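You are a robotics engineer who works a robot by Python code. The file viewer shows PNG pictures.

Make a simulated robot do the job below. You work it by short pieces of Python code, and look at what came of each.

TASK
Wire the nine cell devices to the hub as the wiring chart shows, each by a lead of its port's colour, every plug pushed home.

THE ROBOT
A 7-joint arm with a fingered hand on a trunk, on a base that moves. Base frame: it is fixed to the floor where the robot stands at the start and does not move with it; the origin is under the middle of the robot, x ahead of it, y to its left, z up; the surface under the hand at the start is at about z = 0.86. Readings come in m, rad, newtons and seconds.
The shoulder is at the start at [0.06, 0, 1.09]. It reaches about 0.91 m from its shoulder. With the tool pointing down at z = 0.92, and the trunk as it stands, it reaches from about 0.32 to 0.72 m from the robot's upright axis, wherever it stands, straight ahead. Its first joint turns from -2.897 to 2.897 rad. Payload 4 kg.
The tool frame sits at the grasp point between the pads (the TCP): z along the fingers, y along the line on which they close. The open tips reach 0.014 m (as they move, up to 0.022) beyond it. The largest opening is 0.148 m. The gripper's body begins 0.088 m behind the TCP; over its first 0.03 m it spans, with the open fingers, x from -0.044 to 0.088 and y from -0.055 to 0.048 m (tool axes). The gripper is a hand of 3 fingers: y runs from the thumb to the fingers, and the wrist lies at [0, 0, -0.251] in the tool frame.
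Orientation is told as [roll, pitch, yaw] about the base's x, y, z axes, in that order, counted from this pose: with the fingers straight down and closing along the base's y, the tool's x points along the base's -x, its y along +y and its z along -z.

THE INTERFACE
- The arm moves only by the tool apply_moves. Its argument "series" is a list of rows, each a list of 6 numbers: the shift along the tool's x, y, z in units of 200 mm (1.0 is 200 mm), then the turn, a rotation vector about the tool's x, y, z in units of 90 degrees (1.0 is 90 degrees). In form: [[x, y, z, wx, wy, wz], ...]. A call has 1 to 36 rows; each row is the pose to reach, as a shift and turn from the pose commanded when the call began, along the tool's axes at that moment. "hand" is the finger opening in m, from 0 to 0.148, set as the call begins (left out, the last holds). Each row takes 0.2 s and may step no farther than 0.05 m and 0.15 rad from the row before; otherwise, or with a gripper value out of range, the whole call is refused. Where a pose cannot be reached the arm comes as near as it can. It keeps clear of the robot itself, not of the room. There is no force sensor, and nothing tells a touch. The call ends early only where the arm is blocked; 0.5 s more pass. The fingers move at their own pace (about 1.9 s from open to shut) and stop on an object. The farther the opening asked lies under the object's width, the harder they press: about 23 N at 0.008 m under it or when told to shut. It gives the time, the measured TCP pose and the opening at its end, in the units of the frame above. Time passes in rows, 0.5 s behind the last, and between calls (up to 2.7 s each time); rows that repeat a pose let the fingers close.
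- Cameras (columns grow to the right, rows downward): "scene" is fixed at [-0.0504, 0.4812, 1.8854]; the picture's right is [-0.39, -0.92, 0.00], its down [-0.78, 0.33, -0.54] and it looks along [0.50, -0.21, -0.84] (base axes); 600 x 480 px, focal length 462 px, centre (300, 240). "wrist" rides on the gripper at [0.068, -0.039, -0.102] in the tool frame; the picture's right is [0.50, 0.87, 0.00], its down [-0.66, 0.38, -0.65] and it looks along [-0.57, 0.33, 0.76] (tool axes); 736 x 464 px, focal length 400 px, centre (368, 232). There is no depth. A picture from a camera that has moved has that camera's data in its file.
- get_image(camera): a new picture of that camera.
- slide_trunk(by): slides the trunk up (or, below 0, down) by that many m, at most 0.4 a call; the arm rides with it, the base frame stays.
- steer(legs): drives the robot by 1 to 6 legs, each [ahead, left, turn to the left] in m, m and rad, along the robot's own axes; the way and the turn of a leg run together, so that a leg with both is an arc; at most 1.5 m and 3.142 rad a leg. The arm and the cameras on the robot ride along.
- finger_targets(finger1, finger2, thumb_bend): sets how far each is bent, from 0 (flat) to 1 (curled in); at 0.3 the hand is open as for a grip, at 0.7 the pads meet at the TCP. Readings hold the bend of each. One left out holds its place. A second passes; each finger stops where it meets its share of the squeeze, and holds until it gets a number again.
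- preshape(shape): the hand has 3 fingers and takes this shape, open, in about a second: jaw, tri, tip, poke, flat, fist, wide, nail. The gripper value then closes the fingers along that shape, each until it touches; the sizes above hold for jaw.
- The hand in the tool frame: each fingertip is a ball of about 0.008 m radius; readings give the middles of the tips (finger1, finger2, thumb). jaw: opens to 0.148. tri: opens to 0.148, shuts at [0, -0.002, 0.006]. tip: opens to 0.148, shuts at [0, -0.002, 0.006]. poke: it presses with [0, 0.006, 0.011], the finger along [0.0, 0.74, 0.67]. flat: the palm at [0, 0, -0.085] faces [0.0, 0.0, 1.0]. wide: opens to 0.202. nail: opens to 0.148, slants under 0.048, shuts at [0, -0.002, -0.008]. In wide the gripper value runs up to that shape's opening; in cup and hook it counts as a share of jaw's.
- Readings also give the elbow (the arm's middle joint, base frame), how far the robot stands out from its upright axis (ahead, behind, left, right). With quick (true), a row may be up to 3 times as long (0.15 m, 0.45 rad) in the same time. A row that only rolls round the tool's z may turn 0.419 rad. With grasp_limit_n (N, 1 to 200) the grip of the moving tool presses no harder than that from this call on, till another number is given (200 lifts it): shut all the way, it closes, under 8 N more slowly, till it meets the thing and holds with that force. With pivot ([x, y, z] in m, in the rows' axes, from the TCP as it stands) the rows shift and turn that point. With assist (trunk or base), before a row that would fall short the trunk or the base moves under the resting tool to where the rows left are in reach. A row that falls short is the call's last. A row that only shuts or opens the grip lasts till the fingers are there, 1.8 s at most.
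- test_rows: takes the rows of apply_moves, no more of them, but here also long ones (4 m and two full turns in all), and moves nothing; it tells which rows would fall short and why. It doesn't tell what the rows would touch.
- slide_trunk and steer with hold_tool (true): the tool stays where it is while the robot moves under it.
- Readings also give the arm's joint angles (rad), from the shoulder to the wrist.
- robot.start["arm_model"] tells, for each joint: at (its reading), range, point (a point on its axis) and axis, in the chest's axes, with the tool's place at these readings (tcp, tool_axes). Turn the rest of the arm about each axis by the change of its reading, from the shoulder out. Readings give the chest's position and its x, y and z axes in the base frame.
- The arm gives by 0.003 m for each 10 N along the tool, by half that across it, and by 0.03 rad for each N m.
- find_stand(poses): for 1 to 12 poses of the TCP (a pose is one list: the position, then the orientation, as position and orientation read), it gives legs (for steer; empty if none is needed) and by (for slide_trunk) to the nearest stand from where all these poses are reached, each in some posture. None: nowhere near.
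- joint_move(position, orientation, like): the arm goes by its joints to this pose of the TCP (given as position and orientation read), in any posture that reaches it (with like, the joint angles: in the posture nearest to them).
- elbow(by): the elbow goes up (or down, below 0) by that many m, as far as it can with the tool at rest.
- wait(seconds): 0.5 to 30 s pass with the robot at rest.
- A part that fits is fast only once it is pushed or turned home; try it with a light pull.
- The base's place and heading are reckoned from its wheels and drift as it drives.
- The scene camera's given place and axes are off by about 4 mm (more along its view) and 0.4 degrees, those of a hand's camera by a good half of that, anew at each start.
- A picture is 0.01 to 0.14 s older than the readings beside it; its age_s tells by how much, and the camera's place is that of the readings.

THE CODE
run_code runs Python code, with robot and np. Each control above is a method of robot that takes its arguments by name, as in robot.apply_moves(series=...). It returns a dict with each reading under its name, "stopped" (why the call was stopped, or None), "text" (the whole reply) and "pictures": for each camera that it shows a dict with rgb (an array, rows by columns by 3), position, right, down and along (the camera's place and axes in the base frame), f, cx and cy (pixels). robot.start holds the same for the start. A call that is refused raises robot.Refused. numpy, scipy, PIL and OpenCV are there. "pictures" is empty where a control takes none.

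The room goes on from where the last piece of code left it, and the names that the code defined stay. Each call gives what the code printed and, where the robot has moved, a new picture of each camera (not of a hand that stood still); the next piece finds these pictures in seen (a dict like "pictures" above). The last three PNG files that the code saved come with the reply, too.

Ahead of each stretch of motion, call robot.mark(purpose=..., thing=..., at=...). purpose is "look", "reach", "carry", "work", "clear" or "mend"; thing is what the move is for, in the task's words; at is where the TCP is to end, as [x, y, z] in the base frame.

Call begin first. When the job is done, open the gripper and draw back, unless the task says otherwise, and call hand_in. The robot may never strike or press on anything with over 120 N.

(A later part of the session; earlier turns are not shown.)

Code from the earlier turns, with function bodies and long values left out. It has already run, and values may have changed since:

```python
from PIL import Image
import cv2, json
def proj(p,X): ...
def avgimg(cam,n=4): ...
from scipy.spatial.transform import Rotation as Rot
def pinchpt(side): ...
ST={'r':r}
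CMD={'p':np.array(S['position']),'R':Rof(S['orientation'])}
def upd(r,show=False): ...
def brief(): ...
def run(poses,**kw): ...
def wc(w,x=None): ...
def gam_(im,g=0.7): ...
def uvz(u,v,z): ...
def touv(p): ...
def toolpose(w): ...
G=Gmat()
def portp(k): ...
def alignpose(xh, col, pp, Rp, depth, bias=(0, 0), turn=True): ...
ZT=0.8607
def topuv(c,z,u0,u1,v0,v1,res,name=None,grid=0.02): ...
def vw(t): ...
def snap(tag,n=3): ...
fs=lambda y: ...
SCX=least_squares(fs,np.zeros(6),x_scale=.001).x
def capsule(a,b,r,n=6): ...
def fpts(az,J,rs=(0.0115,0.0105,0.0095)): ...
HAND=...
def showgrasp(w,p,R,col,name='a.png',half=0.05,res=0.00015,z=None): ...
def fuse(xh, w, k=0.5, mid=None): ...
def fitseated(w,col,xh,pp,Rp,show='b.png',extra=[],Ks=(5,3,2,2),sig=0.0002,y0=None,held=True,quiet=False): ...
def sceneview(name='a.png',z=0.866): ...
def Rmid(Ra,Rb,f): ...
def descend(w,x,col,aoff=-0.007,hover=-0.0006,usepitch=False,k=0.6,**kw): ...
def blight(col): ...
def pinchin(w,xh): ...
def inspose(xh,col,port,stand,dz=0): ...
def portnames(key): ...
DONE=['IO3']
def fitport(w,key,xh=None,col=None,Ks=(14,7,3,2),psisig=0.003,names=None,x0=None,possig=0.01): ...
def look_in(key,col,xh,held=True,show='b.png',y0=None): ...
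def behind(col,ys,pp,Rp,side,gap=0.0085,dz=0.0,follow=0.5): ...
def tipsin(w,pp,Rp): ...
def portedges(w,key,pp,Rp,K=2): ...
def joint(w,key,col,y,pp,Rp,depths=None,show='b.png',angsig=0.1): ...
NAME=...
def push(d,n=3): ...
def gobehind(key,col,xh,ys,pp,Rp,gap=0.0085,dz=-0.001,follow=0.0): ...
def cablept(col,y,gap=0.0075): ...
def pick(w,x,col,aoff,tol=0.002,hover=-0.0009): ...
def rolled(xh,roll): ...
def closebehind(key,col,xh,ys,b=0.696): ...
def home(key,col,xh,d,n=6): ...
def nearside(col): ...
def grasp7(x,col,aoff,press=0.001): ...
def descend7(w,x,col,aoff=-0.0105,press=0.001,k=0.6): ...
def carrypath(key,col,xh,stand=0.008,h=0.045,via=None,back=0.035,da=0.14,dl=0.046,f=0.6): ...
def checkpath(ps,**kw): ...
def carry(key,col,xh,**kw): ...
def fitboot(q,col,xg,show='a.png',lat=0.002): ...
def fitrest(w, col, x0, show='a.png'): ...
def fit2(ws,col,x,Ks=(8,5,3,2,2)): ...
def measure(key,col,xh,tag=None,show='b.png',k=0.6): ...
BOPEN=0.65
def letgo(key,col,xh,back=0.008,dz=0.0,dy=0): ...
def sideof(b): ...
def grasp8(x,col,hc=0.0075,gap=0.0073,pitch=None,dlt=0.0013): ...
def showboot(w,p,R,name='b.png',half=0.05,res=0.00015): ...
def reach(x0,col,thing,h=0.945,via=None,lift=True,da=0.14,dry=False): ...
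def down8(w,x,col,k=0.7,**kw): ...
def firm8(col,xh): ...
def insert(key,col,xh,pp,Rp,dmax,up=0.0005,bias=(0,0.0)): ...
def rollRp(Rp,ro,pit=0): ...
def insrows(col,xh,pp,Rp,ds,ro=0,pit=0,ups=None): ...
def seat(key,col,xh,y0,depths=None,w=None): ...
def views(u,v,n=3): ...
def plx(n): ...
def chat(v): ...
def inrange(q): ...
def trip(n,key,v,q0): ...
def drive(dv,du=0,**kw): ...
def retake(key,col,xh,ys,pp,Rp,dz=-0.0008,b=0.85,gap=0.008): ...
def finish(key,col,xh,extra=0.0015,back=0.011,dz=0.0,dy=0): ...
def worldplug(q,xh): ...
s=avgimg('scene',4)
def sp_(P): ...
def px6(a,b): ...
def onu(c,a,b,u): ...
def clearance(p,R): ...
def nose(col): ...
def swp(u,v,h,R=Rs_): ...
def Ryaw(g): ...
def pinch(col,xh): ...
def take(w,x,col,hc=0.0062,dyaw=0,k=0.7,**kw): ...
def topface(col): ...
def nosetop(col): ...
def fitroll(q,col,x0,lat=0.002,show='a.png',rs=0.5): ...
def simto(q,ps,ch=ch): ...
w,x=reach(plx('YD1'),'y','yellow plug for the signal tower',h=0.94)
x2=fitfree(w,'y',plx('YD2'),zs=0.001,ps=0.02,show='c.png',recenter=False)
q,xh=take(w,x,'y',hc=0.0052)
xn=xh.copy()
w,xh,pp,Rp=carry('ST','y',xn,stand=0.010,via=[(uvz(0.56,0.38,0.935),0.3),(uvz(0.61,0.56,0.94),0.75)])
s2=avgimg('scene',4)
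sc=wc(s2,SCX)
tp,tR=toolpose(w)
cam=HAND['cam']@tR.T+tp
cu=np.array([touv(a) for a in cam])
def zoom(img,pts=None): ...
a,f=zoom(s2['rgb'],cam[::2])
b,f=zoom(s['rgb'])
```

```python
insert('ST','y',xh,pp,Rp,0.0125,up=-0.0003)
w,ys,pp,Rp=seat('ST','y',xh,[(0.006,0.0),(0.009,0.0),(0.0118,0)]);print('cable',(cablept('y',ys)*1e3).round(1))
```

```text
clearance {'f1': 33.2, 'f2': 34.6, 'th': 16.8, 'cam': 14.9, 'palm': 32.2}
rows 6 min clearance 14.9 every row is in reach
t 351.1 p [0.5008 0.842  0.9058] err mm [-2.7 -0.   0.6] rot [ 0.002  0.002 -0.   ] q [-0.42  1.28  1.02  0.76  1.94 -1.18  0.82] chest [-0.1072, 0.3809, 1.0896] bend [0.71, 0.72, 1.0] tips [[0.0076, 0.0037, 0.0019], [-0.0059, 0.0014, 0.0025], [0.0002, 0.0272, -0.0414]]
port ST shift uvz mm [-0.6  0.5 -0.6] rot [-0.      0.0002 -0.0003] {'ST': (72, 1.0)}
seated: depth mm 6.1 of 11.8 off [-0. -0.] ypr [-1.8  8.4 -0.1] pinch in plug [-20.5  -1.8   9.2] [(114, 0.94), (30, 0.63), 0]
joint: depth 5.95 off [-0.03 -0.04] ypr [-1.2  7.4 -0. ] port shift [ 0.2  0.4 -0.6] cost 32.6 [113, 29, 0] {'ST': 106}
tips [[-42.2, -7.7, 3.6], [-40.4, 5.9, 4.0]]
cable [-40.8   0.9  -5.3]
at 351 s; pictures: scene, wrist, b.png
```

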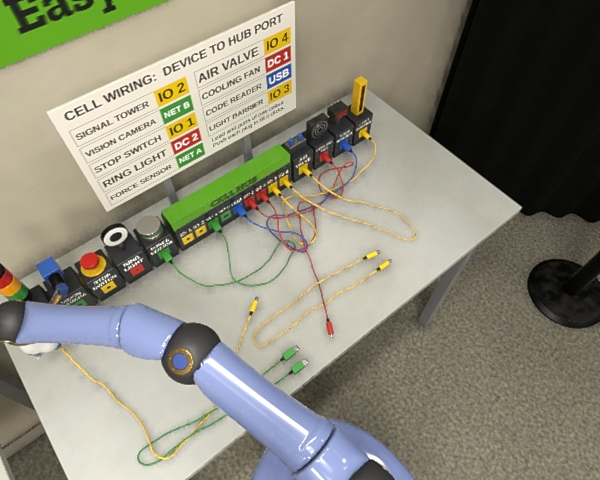

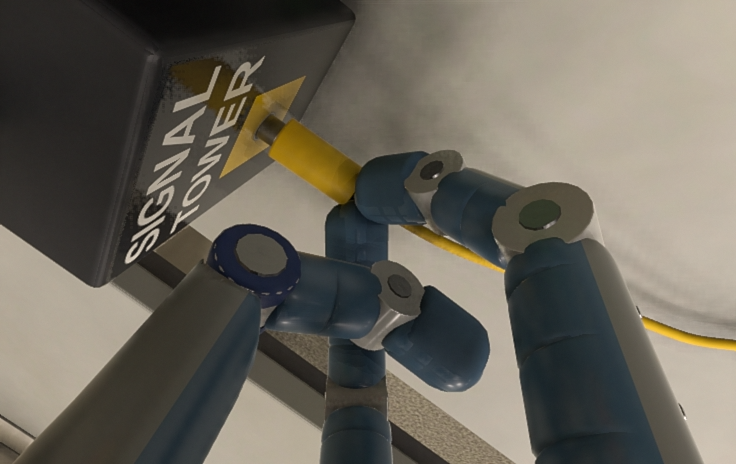

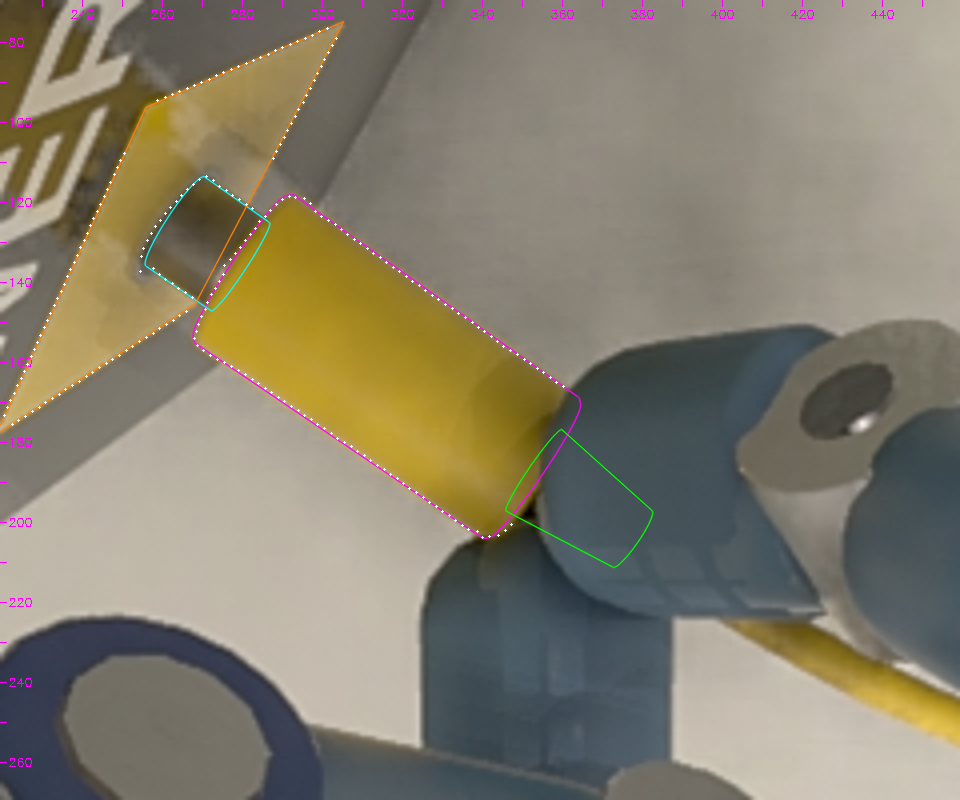

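```python
upd(robot.finger_targets(finger1=BOPEN,finger2=BOPEN));brief()
w,ys,pp,Rp=seat('ST','y',xh,[(0.006,0.05),(0.006,0.12)])
print('cable',(cablept('y',ys)*1e3).round(1),'first contact would be',(Rp.T@(pinchpt(0.0103)-pp)*1e3).round(1))
```

```text
t 352.4 p [0.5049 0.8412 0.9053] err mm [ 1.4 -0.8  0.1] rot [ 0.003 -0.002 -0.001] q [-0.43  1.28  1.01  0.75  1.93 -1.18  0.82] chest [-0.1064, 0.3801, 1.0898] bend [0.65, 0.65, 1.0] tips [[0.0152, 0.0075, 0.0059], [-0.0153, 0.0089, 0.0049], [-0.0002, 0.0279, -0.0391]]
port ST shift uvz mm [-1.2  0.7  0.8] rot [-0.      0.      0.0002] {'ST': (70, 0.99)}
seated: depth mm 5.9 of 11.8 off [-0. -0.] ypr [-0.4  6.9 -0.1] pinch in plug [-22.9  -1.1   3. ] [(118, 0.98), (30, 0.73), (26, 0.69)]
joint: depth 5.79 off [-0.05 -0.05] ypr [-0.1  6.  -0.1] port shift [ 0.2  0.3 -0.5] cost 33.9 [118, 29, 26] {'ST': 104}
tips [[-41.4, -16.3, -2.0], [-44.4, 14.1, -1.2]]
cable [-41.1   0.   -4.3] first contact would be [-40.6  -1.   -1.4]
at 352 s; pictures: scene, wrist, b.png
```

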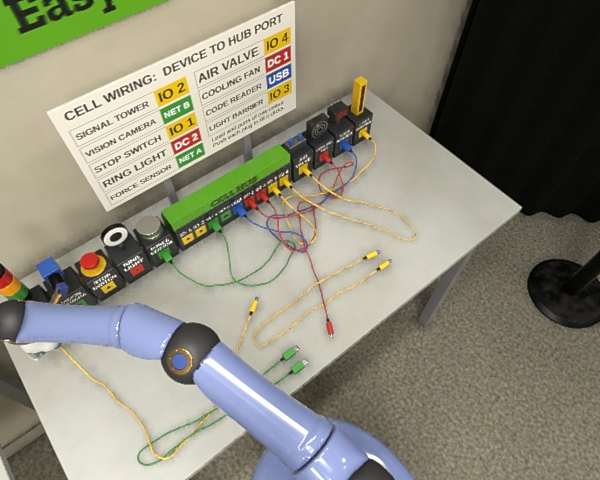

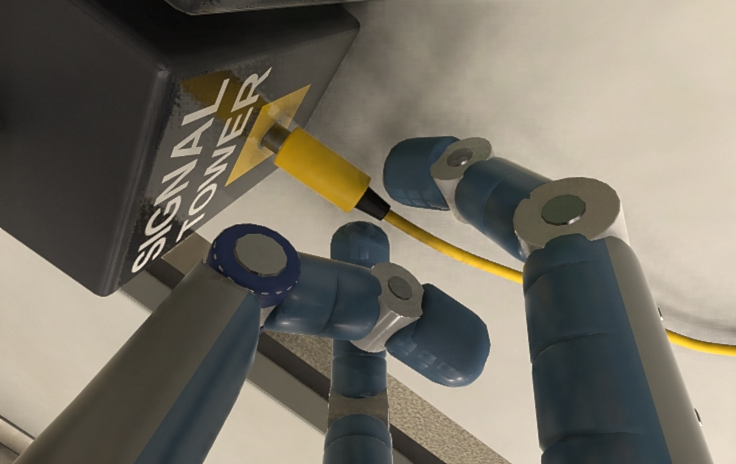

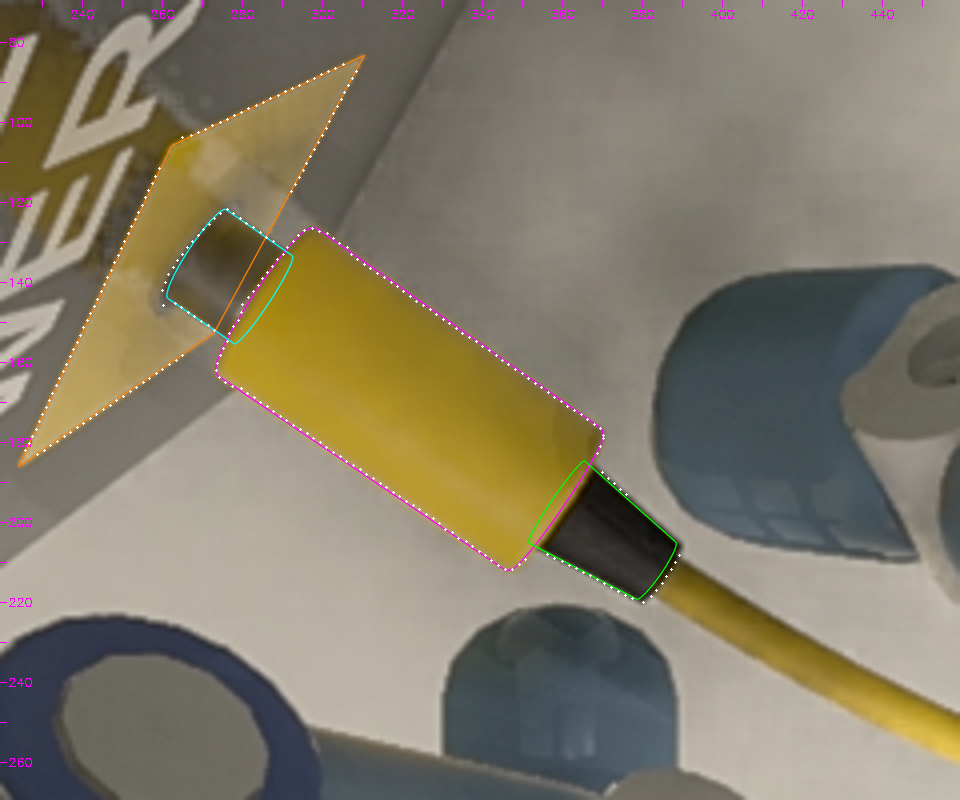

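```python
w,ys,pp,Rp=retake('ST','y',xh,ys,pp,Rp,dz=-0.0002)
```

```text
[-1.0157  1.0455 -3.1696]
t 353.2 p [0.5015 0.8428 0.9011] err mm [-0.8  0.  -0.9] rot [ 0.003 -0.002 -0.002] q [-0.43  1.29  1.01  0.76  1.93 -1.17  0.83] chest [-0.1064, 0.3801, 1.0898] bend [0.65, 0.65, 1.0] tips [[0.0152, 0.0075, 0.0059], [-0.0153, 0.0089, 0.0049], [-0.0004, 0.0291, -0.0386]]
t 354.3 p [0.5    0.8421 0.9014] err mm [-2.3 -0.7 -0.6] rot [ 0.003  0.001 -0.   ] q [-0.43  1.29  1.01  0.77  1.93 -1.17  0.83] chest [-0.1068, 0.38, 1.0898] bend [0.72, 0.71, 1.0] tips [[0.0086, 0.0019, 0.001], [-0.0089, 0.0032, 0.001], [0.0, 0.0279, -0.0408]]
port ST shift uvz mm [-1.8  1.2  0. ] rot [-0.     -0.      0.0003] {'ST': (77, 0.99)}
seated: depth mm 6.4 of 11.8 off [0.1 0. ] ypr [-5.5  1.6 -0. ] pinch in plug [-22.6  -2.5   1.3] [(108, 0.83), (28, 0.43), (16, 1.0)]
joint: depth 6.41 off [0.14 0.09] ypr [-5.1  1.7  0. ] port shift [ 0.   0.1 -0.1] cost 31.9 [109, 28, 16] {'ST': 112}
tips [[-41.0, -7.2, 0.3], [-43.1, 10.2, 0.1]]
cable [-40.5   3.8  -1.1]
at 354 s; pictures: scene, wrist, b.png
```

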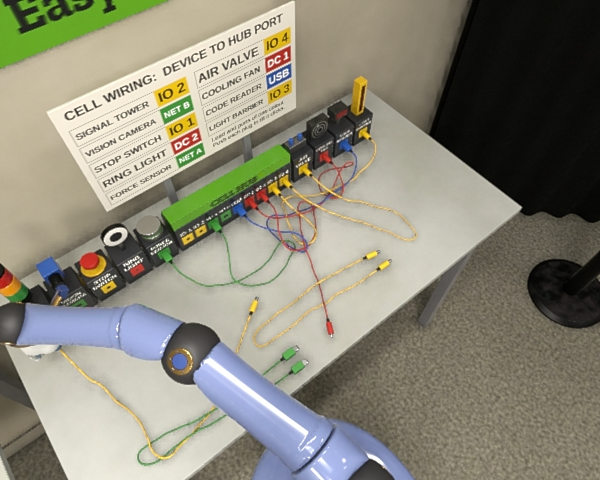

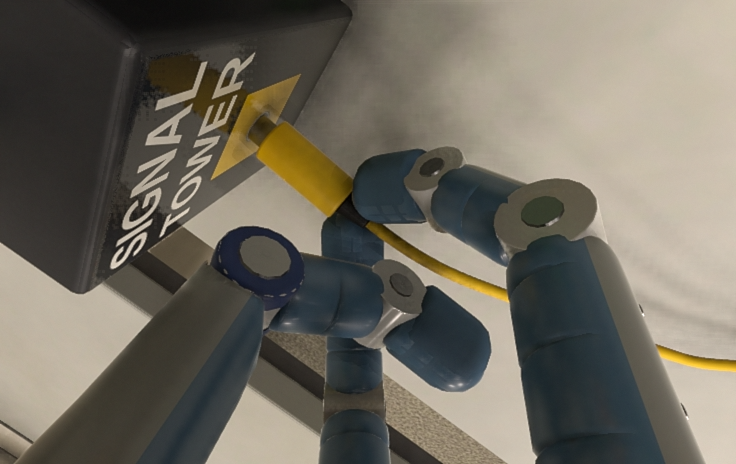

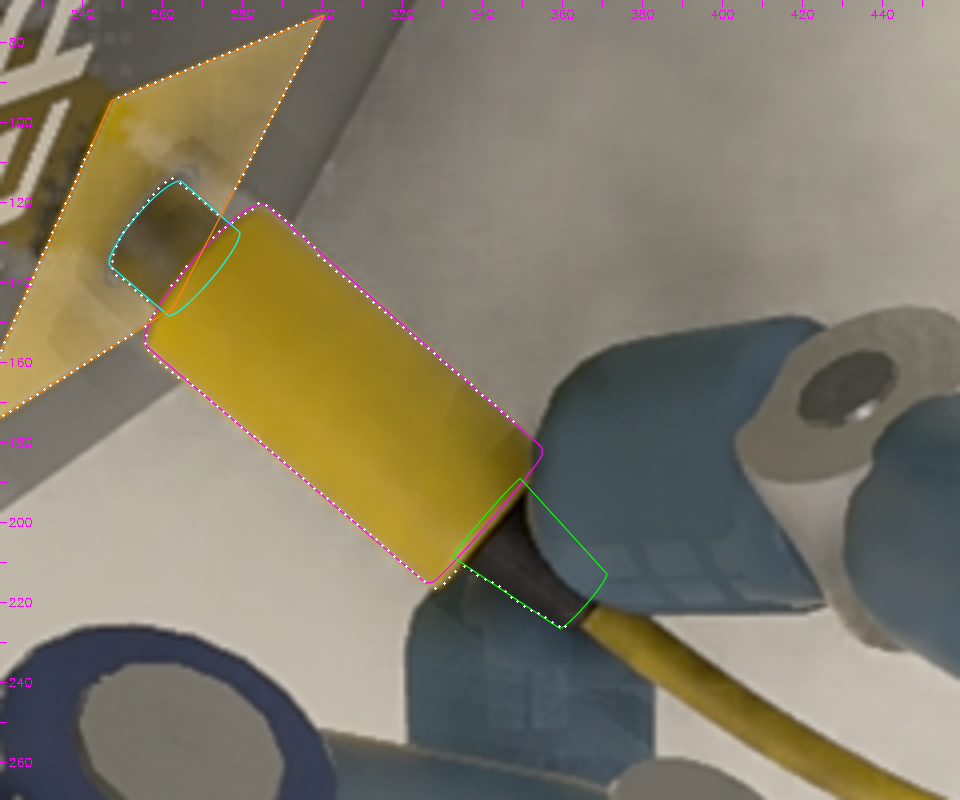

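```python
d=np.array([0.014,-0.0017,0.001]);tg=CMD['p']+CMD['R']@Rp@d
if checkpath([(tg,CMD['R'])]): w,ys,pp,Rp=home('ST','y',xh,d,6)
```

```text
rows 1 min clearance 1.8 every row is in reach
at 354 s; pictures: scene, wrist
```

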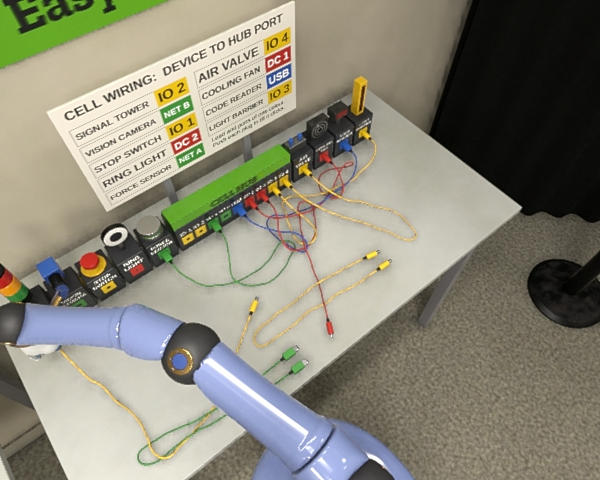

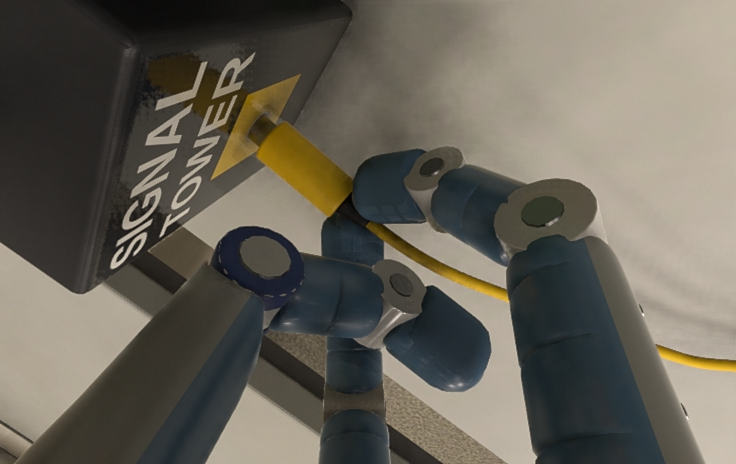

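```python
def pushtilt(d,tilt,fs=(0.15,0.35,0.55,0.72,0.87,1.0)):
    T=np.array(ST['r']['fingertips']);mid=(T[0]+T[1])/2;Rs=CMD['R']@Rp;c0=CMD['p']+CMD['R']@mid;out=[]
    for f in fs:
        Rn=Rot.from_rotvec(-Rs[:,1]*tilt*min(1,f*2)).as_matrix()@CMD['R']
        out.append((c0+Rs@np.array(d)*f-Rn@mid,Rn))
    return out
ps=pushtilt(d,np.radians(5));print(clearance(*ps[-1]),np.degrees(np.arccos(-ps[-1][1][2,2])),np.degrees(np.arccos(-CMD['R'][2,2])))
if checkpath(ps):
    robot.mark(purpose='work',thing='plug into '+NAME['ST'],at=list(map(float,ps[-1][0])))
    run(ps);w,ys,pp,Rp=seat('ST','y',xh,[(0.008,0.0),(0.0115,0.0)]);print('cable',(cablept('y',ys)*1e3).round(1))
```

```text
{'f1': 19.6, 'f2': 21.0, 'th': 8.0, 'cam': 12.0, 'palm': 28.2} 24.65922840353661 19.670264110685856
rows 6 min clearance 8.0 every row is in reach
t 355.8 p [0.5125 0.8457 0.9039] err mm [-3.6  0.9  0.7] rot [-0.001  0.005  0.003] q [-0.4   1.26  0.98  0.84  1.87 -1.09  0.89] chest [-0.1068, 0.3817, 1.0898] bend [0.71, 0.7, 1.0] tips [[0.0083, 0.0076, 0.0012], [-0.0094, 0.0064, 0.0016], [0.0005, 0.0281, -0.0425]]
port ST shift uvz mm [-0.4 -0.9  0.7] rot [-0.      0.0001 -0.0002] {'ST': (56, 1.0)}
seated: depth mm 11.3 of 11.8 off [0.1 0. ] ypr [-4.1  0.8 -0. ] pinch in plug [-20.   -2.4   0.8] [(86, 0.87), 0, (18, 0.78)]
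joint: depth 11.41 off [0.1  0.07] ypr [-3.7  1.  -0. ] port shift [-0.1 -0.1  0.3] cost 22.6 [87, 0, 18] {'ST': 82}
tips [[-34.5, -8.7, 0.0], [-34.2, 9.1, 0.2]]
cable [-35.6   2.4  -0.6]
at 356 s; pictures: scene, wrist, b.png
```

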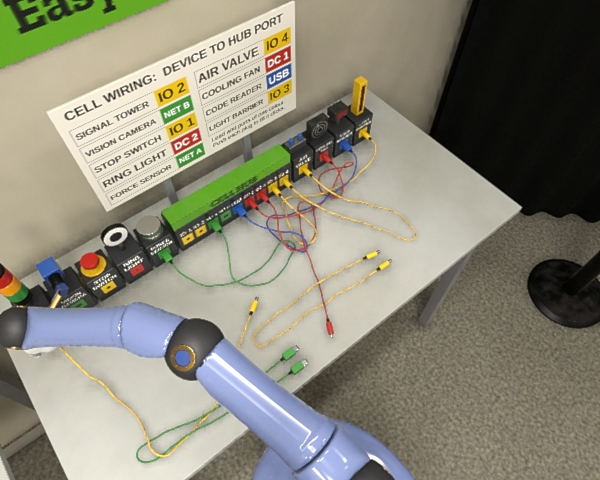

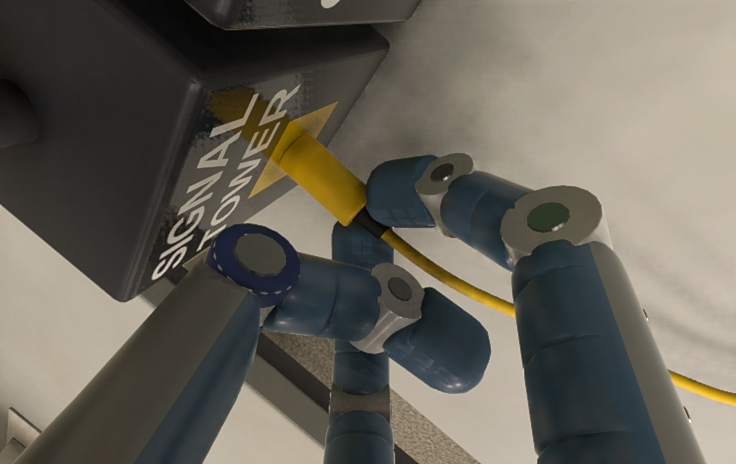

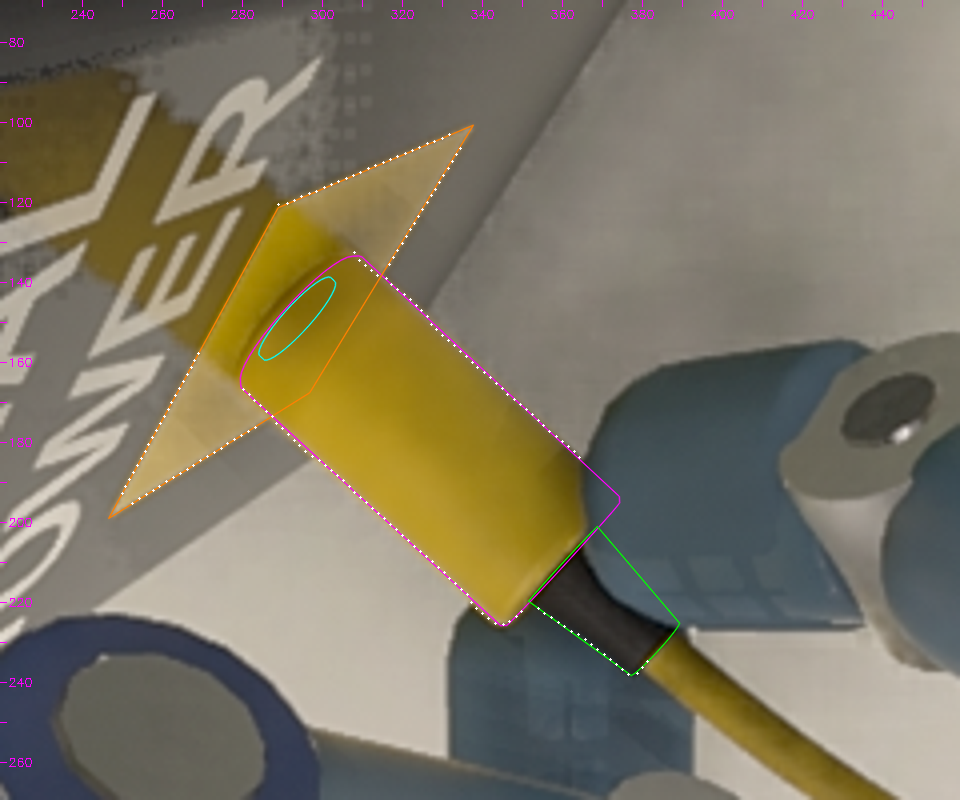

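```python
w,ys,pp,Rp=finish('ST','y',xh,extra=0.0015,back=0.010,dz=-0.001)
DONE.append('ST')
sc=sceneview('c.png')
```

```text
t 356.8 p [0.5066 0.8415 0.9021] err mm [ 0.2 -0.7 -0. ] rot [ 0.001 -0.     0.003] q [-0.38  1.24  0.97  0.91  1.86 -1.06  0.94] chest [-0.1064, 0.3814, 1.0901] bend [0.72, 0.71, 1.0] tips [[0.0082, 0.0022, 0.0007], [-0.0091, 0.0014, 0.0009], [0.0005, 0.0281, -0.0425]]
t 358.0 p [0.5063 0.8425 0.9021] err mm [-0.1  0.3 -0. ] rot [0.001 0.002 0.003] q [-0.38  1.24  0.98  0.92  1.86 -1.06  0.94] chest [-0.1068, 0.3811, 1.0902] bend [0.65, 0.65, 1.0] tips [[0.0159, 0.0091, 0.0064], [-0.0156, 0.008, 0.0056], [-0.0001, 0.0292, -0.0387]]
port ST shift uvz mm [-0.7 -0.4  1.3] rot [ 0.      0.0001 -0.0001] {'ST': (61, 1.0)}
seated: depth mm 11.4 of 11.8 off [0. 0.] ypr [-2.6  1.9 -0. ] pinch in plug [-25.3  -3.5  -4.5] [(90, 0.83), 0, (39, 0.54)]
joint: depth 11.40 off [0.06 0.03] ypr [-2.5  2.  -0. ] port shift [ 0.   0.1 -0. ] cost 21.8 [90, 0, 39] {'ST': 88}
tips [[-39.1, -17.5, -6.4], [-40.0, 14.0, -5.1]]
at 358 s; pictures: scene, wrist, b.png, c.png
```

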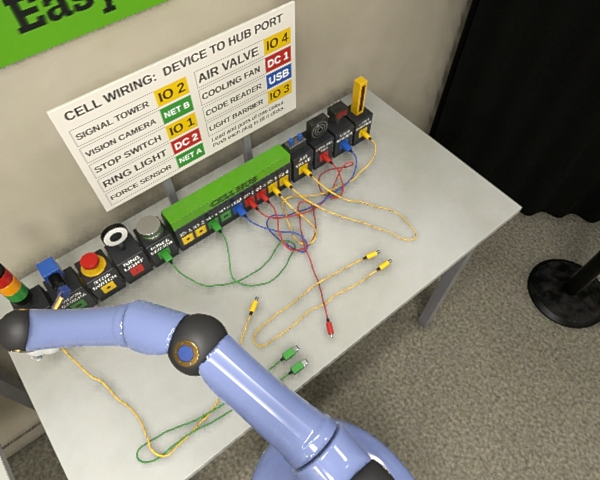

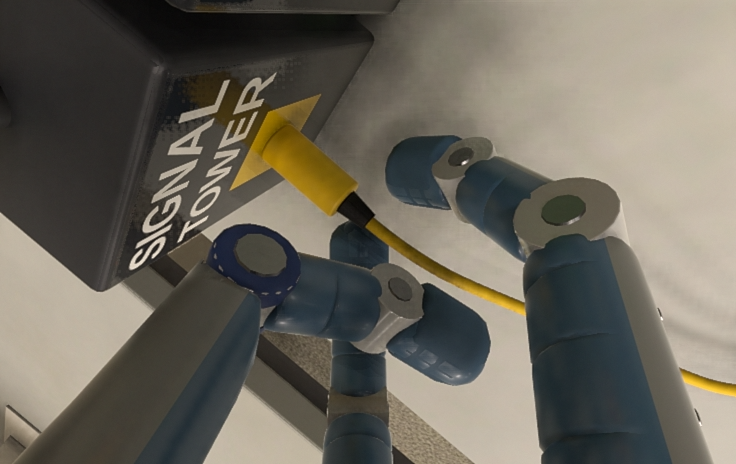

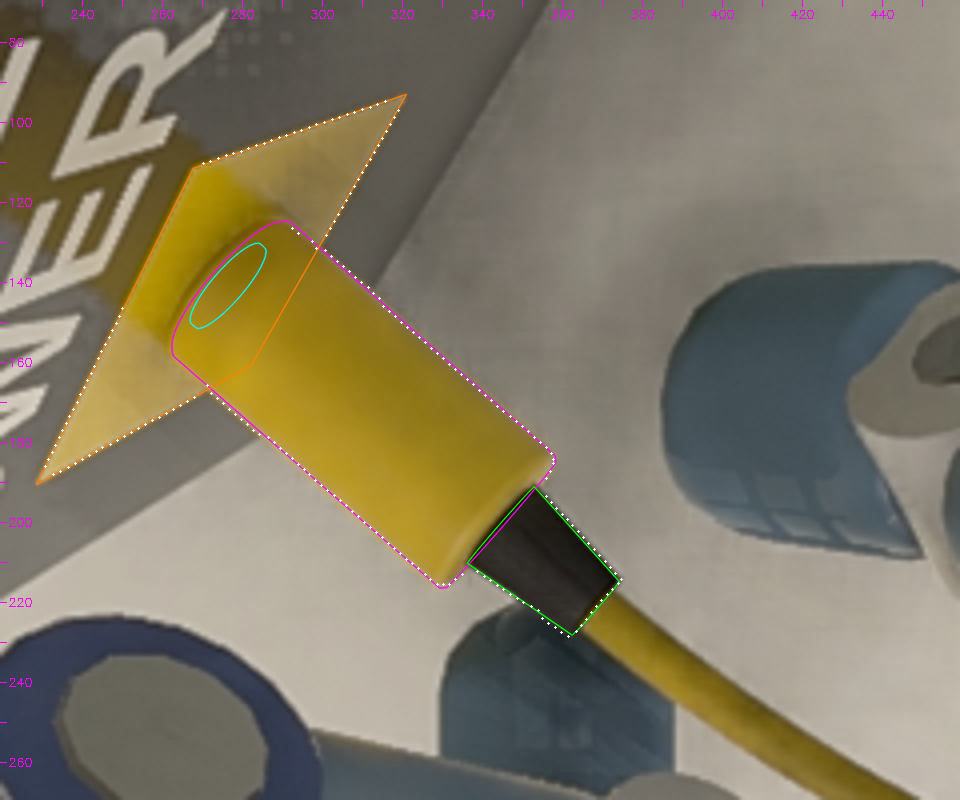

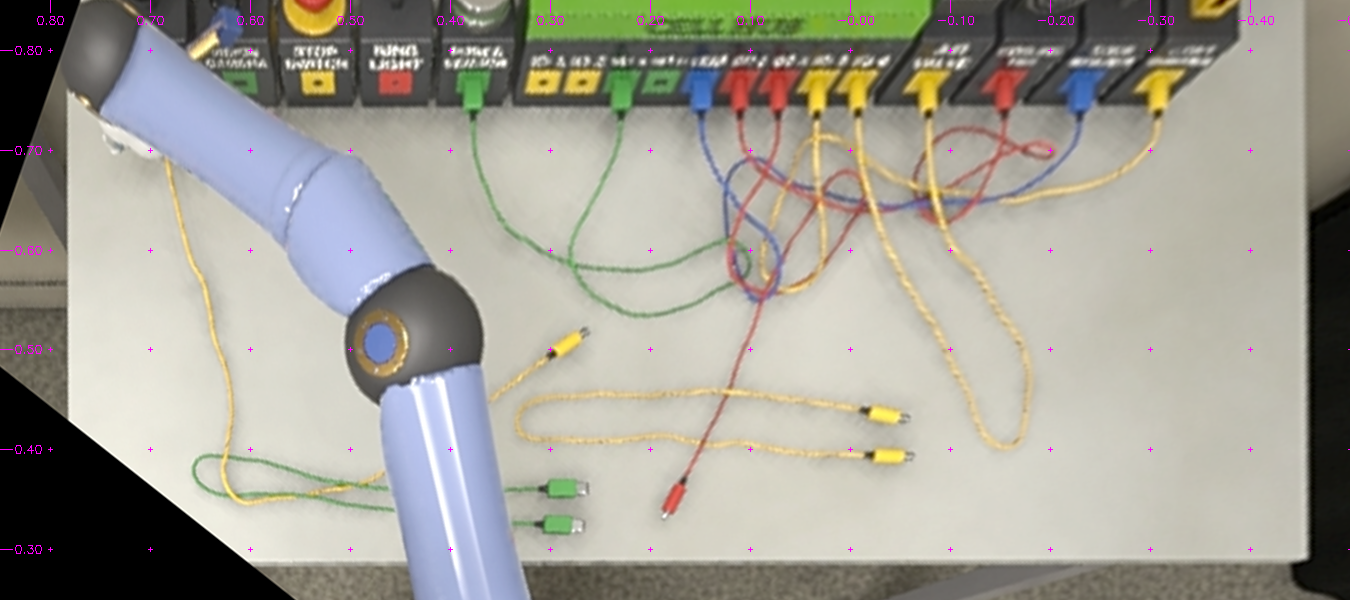

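```python
x2[2]=ZT+0.0068;x2[4:]=0
w,x=reach(x2,'y','yellow plug for hub port IO 2',h=0.94)
```

```text
rows 13 min clearance 23.6 every row is in reach
t 361.1 p [0.3851 0.4266 0.9039] err mm [ 0.2 -1.2 -1. ] rot [ 0.004  0.002 -0.002] q [ 0.45  0.56  0.87  2.14  1.96 -0.8   1.96] chest [-0.1069, 0.381, 1.09] bend [0.65, 0.65, 1.0] tips [[0.0149, 0.0085, 0.0064], [-0.0156, 0.008, 0.0056], [0.0003, 0.0284, -0.0379]]
plug y [0.4112 0.4065 0.867 ] above rest mm -0.6 yaw -0.710 pitch,roll deg [-0. -0.] [(99, 0.97), (36, 0.97), (30, 0.97)]
at 361 s; pictures: scene, wrist, a.png, b.png
```

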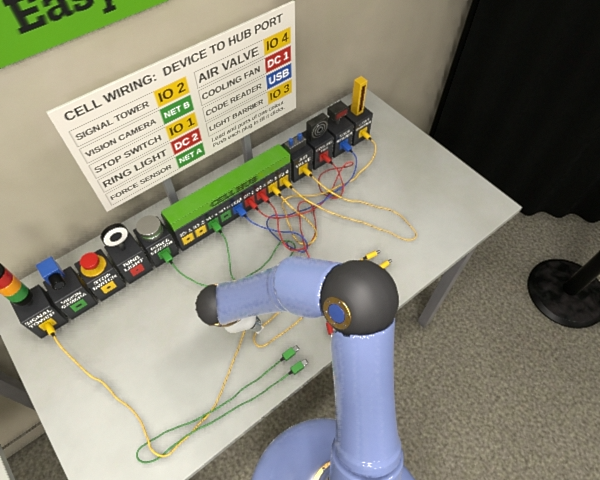

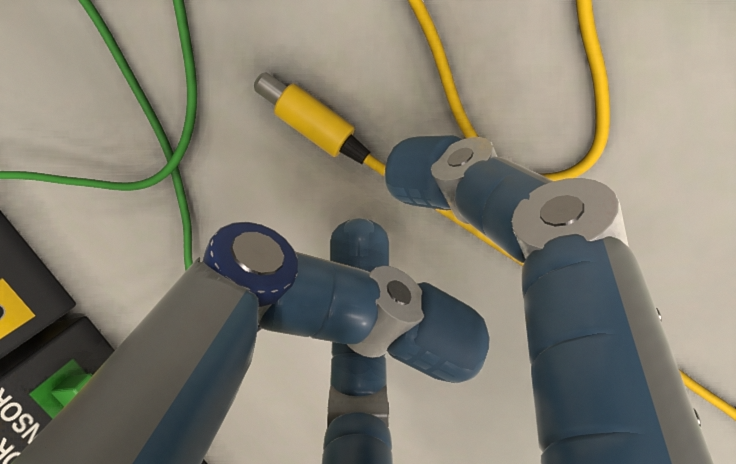

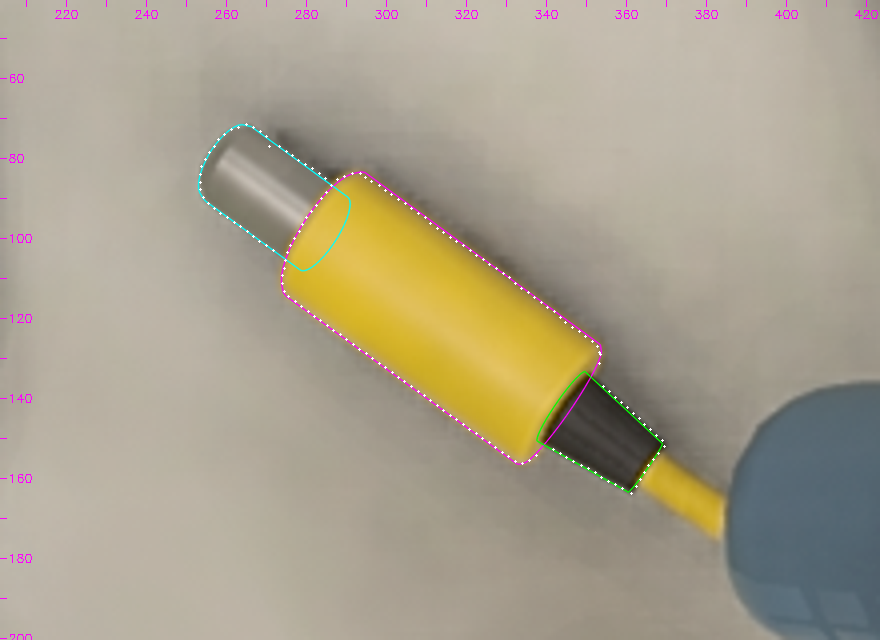

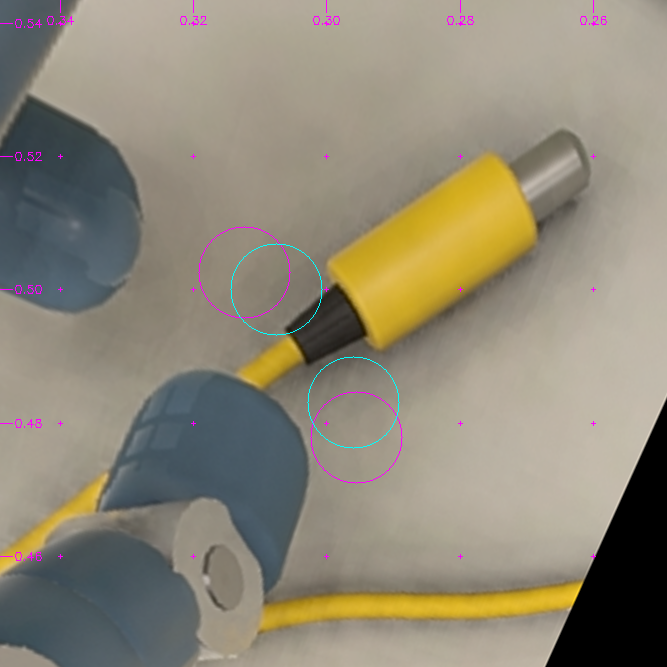

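```python
q,xh=take(w,x,'y',hc=0.0054)
```

```text
rows 4 min clearance 217.5 every row is in reach
t 362.4 p [0.3993 0.4194 0.8777] err mm [0.3 0.8 3.3] rot [ 0.004  0.002 -0.001] q [ 0.41  0.65  0.79  2.1   1.87 -0.78  2.  ] chest [-0.1068, 0.3802, 1.0888] bend [0.66, 0.66, 1.0] tips [[0.0153, 0.0063, 0.005], [-0.0148, 0.0068, 0.0052], [0.0003, 0.0284, -0.0379]]
hand: centre(G) mm [19.8 -1.1 -7.3] ypr [0.5 8.6 0. ] pinch in plug mm [-22.7   1.    3. ] half gap 15.1 tip(G) [45.2 -0.8 -3.4] [(111, 0.98), (43, 0.91), (19, 1.0)]
first contact at [-21.8   1.3   2.4]
weak [[0.0079, 0.0032, 0.0032], [-0.0095, 0.0034, 0.0034]]
t 364.5 p [0.3985 0.4184 0.8752] err mm [-0.5 -0.2  0.8] rot [ 0.004  0.002 -0.001] q [ 0.41  0.65  0.79  2.1   1.86 -0.78  2.  ] chest [-0.1063, 0.3802, 1.0887] bend [0.72, 0.71, 1.0] tips [[0.0077, -0.0017, 0.0008], [-0.0091, -0.0004, 0.0003], [0.0004, 0.028, -0.0416]]
hand: centre(G) mm [23.1  1.2  0.2] ypr [ 3.3  7.8 -0. ] pinch in plug mm [-21.7   0.8   2.8] half gap 8.4 tip(G) [48.5  2.7  3.7] [(112, 0.93), (43, 0.95), 0]
at 365 s; pictures: scene, wrist, a.png
```

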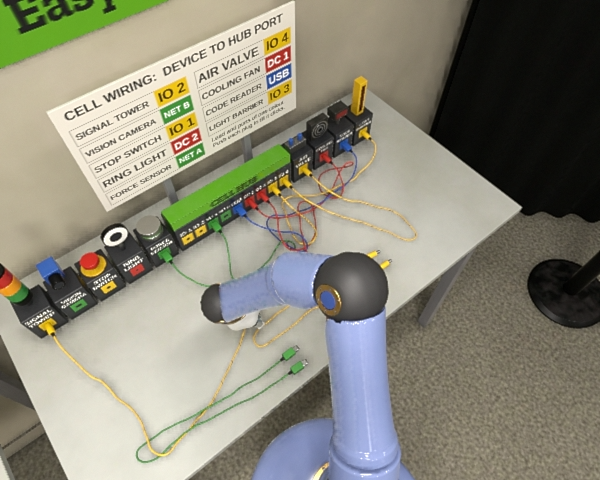

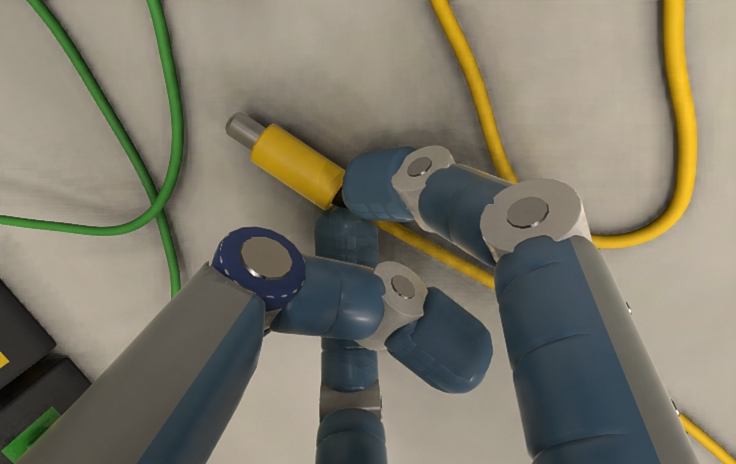

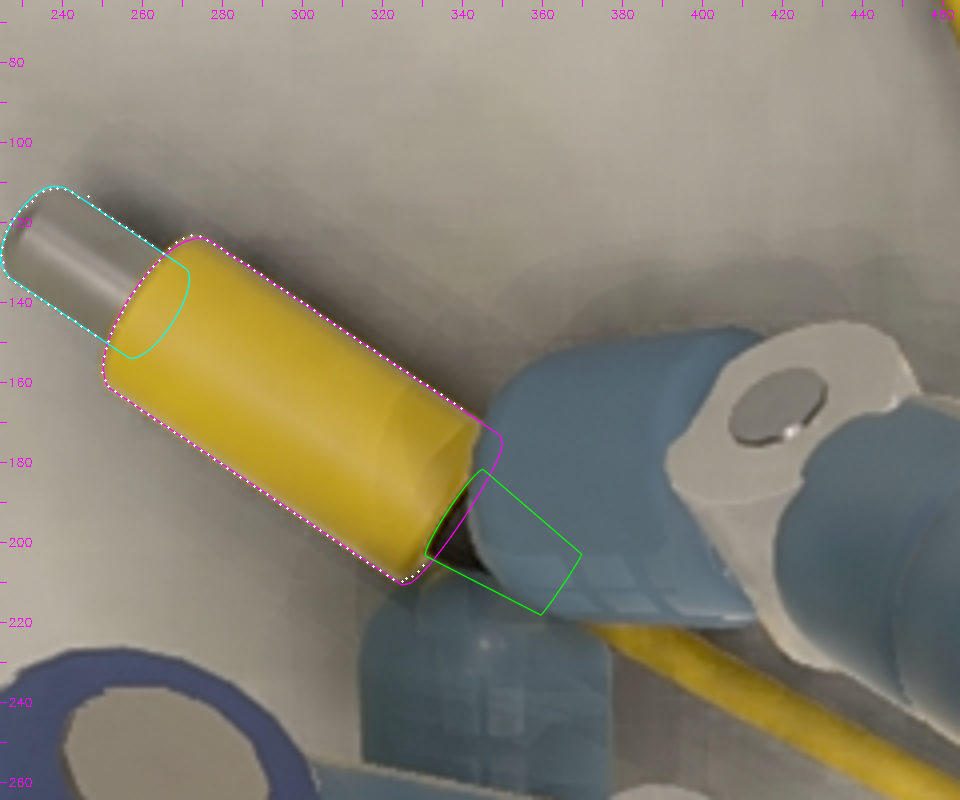

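```python
def nominal(xh,q):
    xn=fuse(xh,q,0.6);xn[:3]+=G@np.array([0.0008,0,-0.002]);xn[4]+=0.03;return xn
w,xh,pp,Rp=carry('IO2','y',nominal(xh,q),stand=0.008,via=[(uvz(0.56,0.28,0.925),0.5)],dl=0.04)
sc=sceneview('c.png')
```

```text
rows 11 min clearance 37.9 every row is in reach
t 367.3 p [0.5901 0.4457 0.9061] err mm [-0.5  0.9  0.5] rot [ 0.001  0.001 -0.003] q [ 0.48  1.06  1.02  1.38  2.02 -0.89  0.53] chest [-0.1063, 0.3802, 1.0885] bend [0.72, 0.71, 1.0] tips [[0.0064, 0.0001, 0.0003], [-0.0091, -0.0004, 0.002], [0.0004, 0.028, -0.0416]]
hand: centre(G) mm [24.7  2.9 -2.9] ypr [1.2 9.5 0. ] pinch in plug mm [-23.3  -1.    5.8] half gap 7.8 tip(G) [50.   3.4  1.4] [(113, 0.98), (44, 0.82), (2, 1.0)]
port IO2 shift uvz mm [-0.5 -0.4 -0.3] rot [-0.0003  0.0004  0.0003] {'IO2': (91, 1.0), 'IO1': (83, 1.0)}
tip from socket (in, left, up) mm [-8.58 -0.6   0.98] ypr [-2.3 -0.  -0.4]
at 367 s; pictures: scene, wrist, b.png, c.png
```

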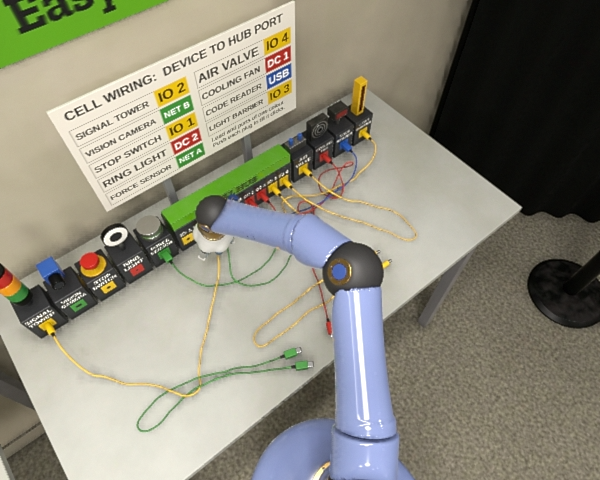

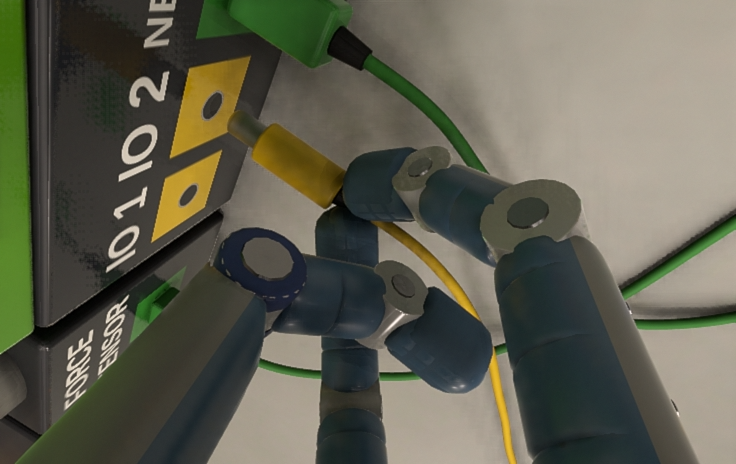

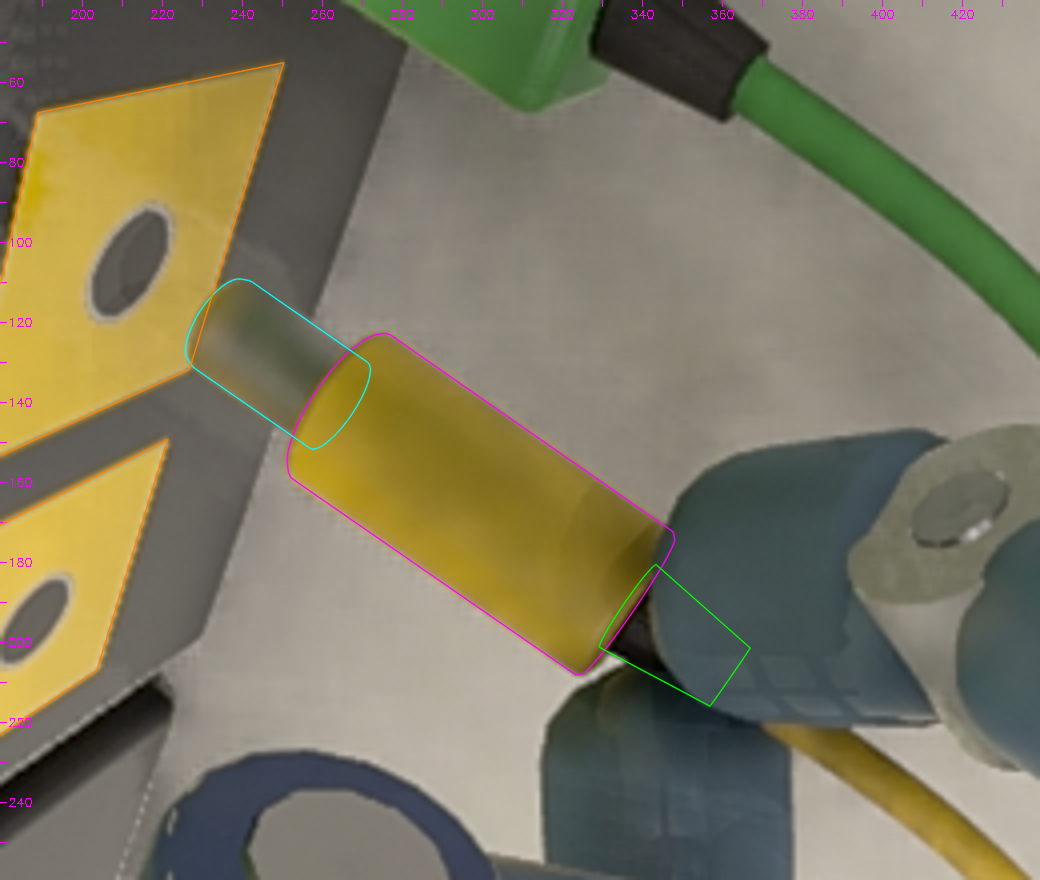

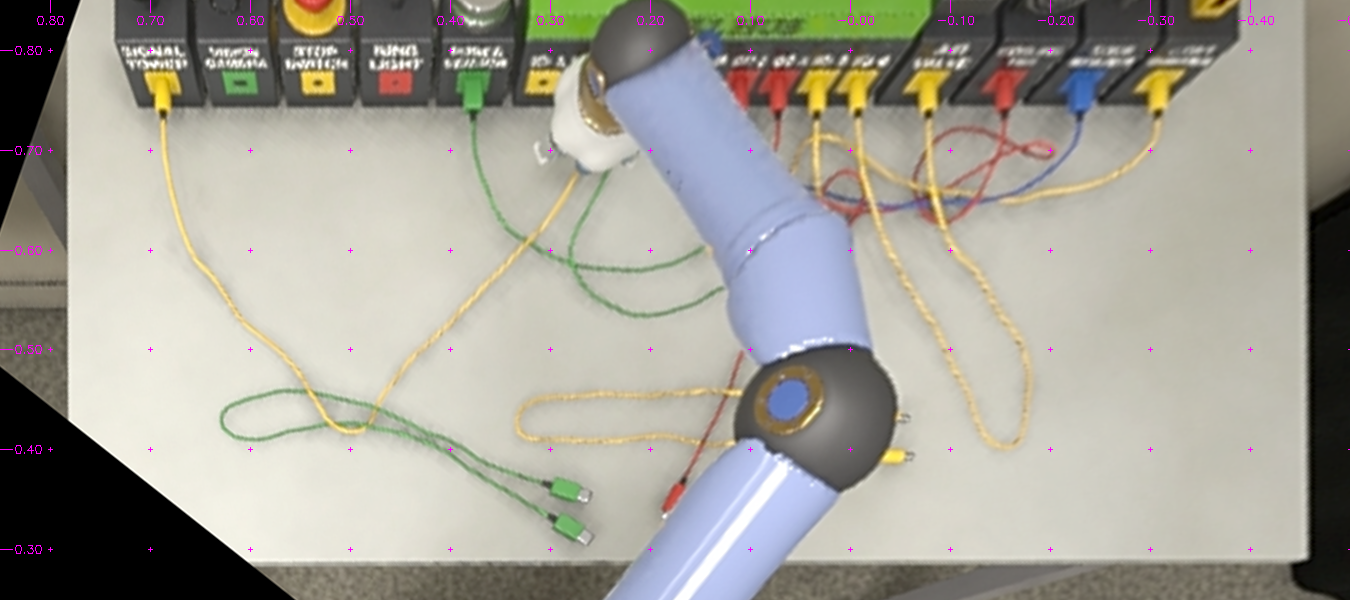

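```python
insert('IO2','y',xh,pp,Rp,0.0115,up=0.001)
w,ys,pp,Rp=seat('IO2','y',xh,[(0.006,0.0),(0.006,0.09),(0.0118,0)]);print('cable',(cablept('y',ys)*1e3).round(1))
```

```text
clearance {'f1': 34.3, 'f2': 33.8, 'th': 17.8, 'cam': 27.9, 'palm': 26.1}
rows 6 min clearance 17.8 every row is in reach
t 369.0 p [0.6072 0.4481 0.9055] err mm [-3.1 -0.6 -0.1] rot [-0.001 -0.001  0.001] q [ 0.45  1.12  1.04  1.28  2.03 -0.92  0.43] chest [-0.1068, 0.38, 1.0885] bend [0.71, 0.71, 1.0] tips [[0.0068, 0.0022, 0.0023], [-0.0089, 0.0026, 0.0012], [0.0004, 0.028, -0.0416]]
port IO2 shift uvz mm [-0.1  0.3  0.7] rot [-0.0001  0.0004  0.0002] {'IO2': (71, 1.0), 'IO1': (43, 1.0)}
seated: depth mm 6.0 of 11.8 off [-0. -0.] ypr [-2.  4. -0.] pinch in plug [-22.2  -1.9   7.1] [(97, 0.9), (27, 0.85), (2, 1.0)]
joint: depth 6.01 off [-0.03  0.  ] ypr [-1.9  3.8 -0. ] port shift [ 0.   0.1 -0.1] cost 28.0 [96, 27, 2] {'IO2': 106, 'IO1': 63}
tips [[-42.0, -8.4, 3.8], [-42.6, 7.3, 4.6]]
cable [-41.    1.3  -2.7]
at 369 s; pictures: scene, wrist, b.png
```

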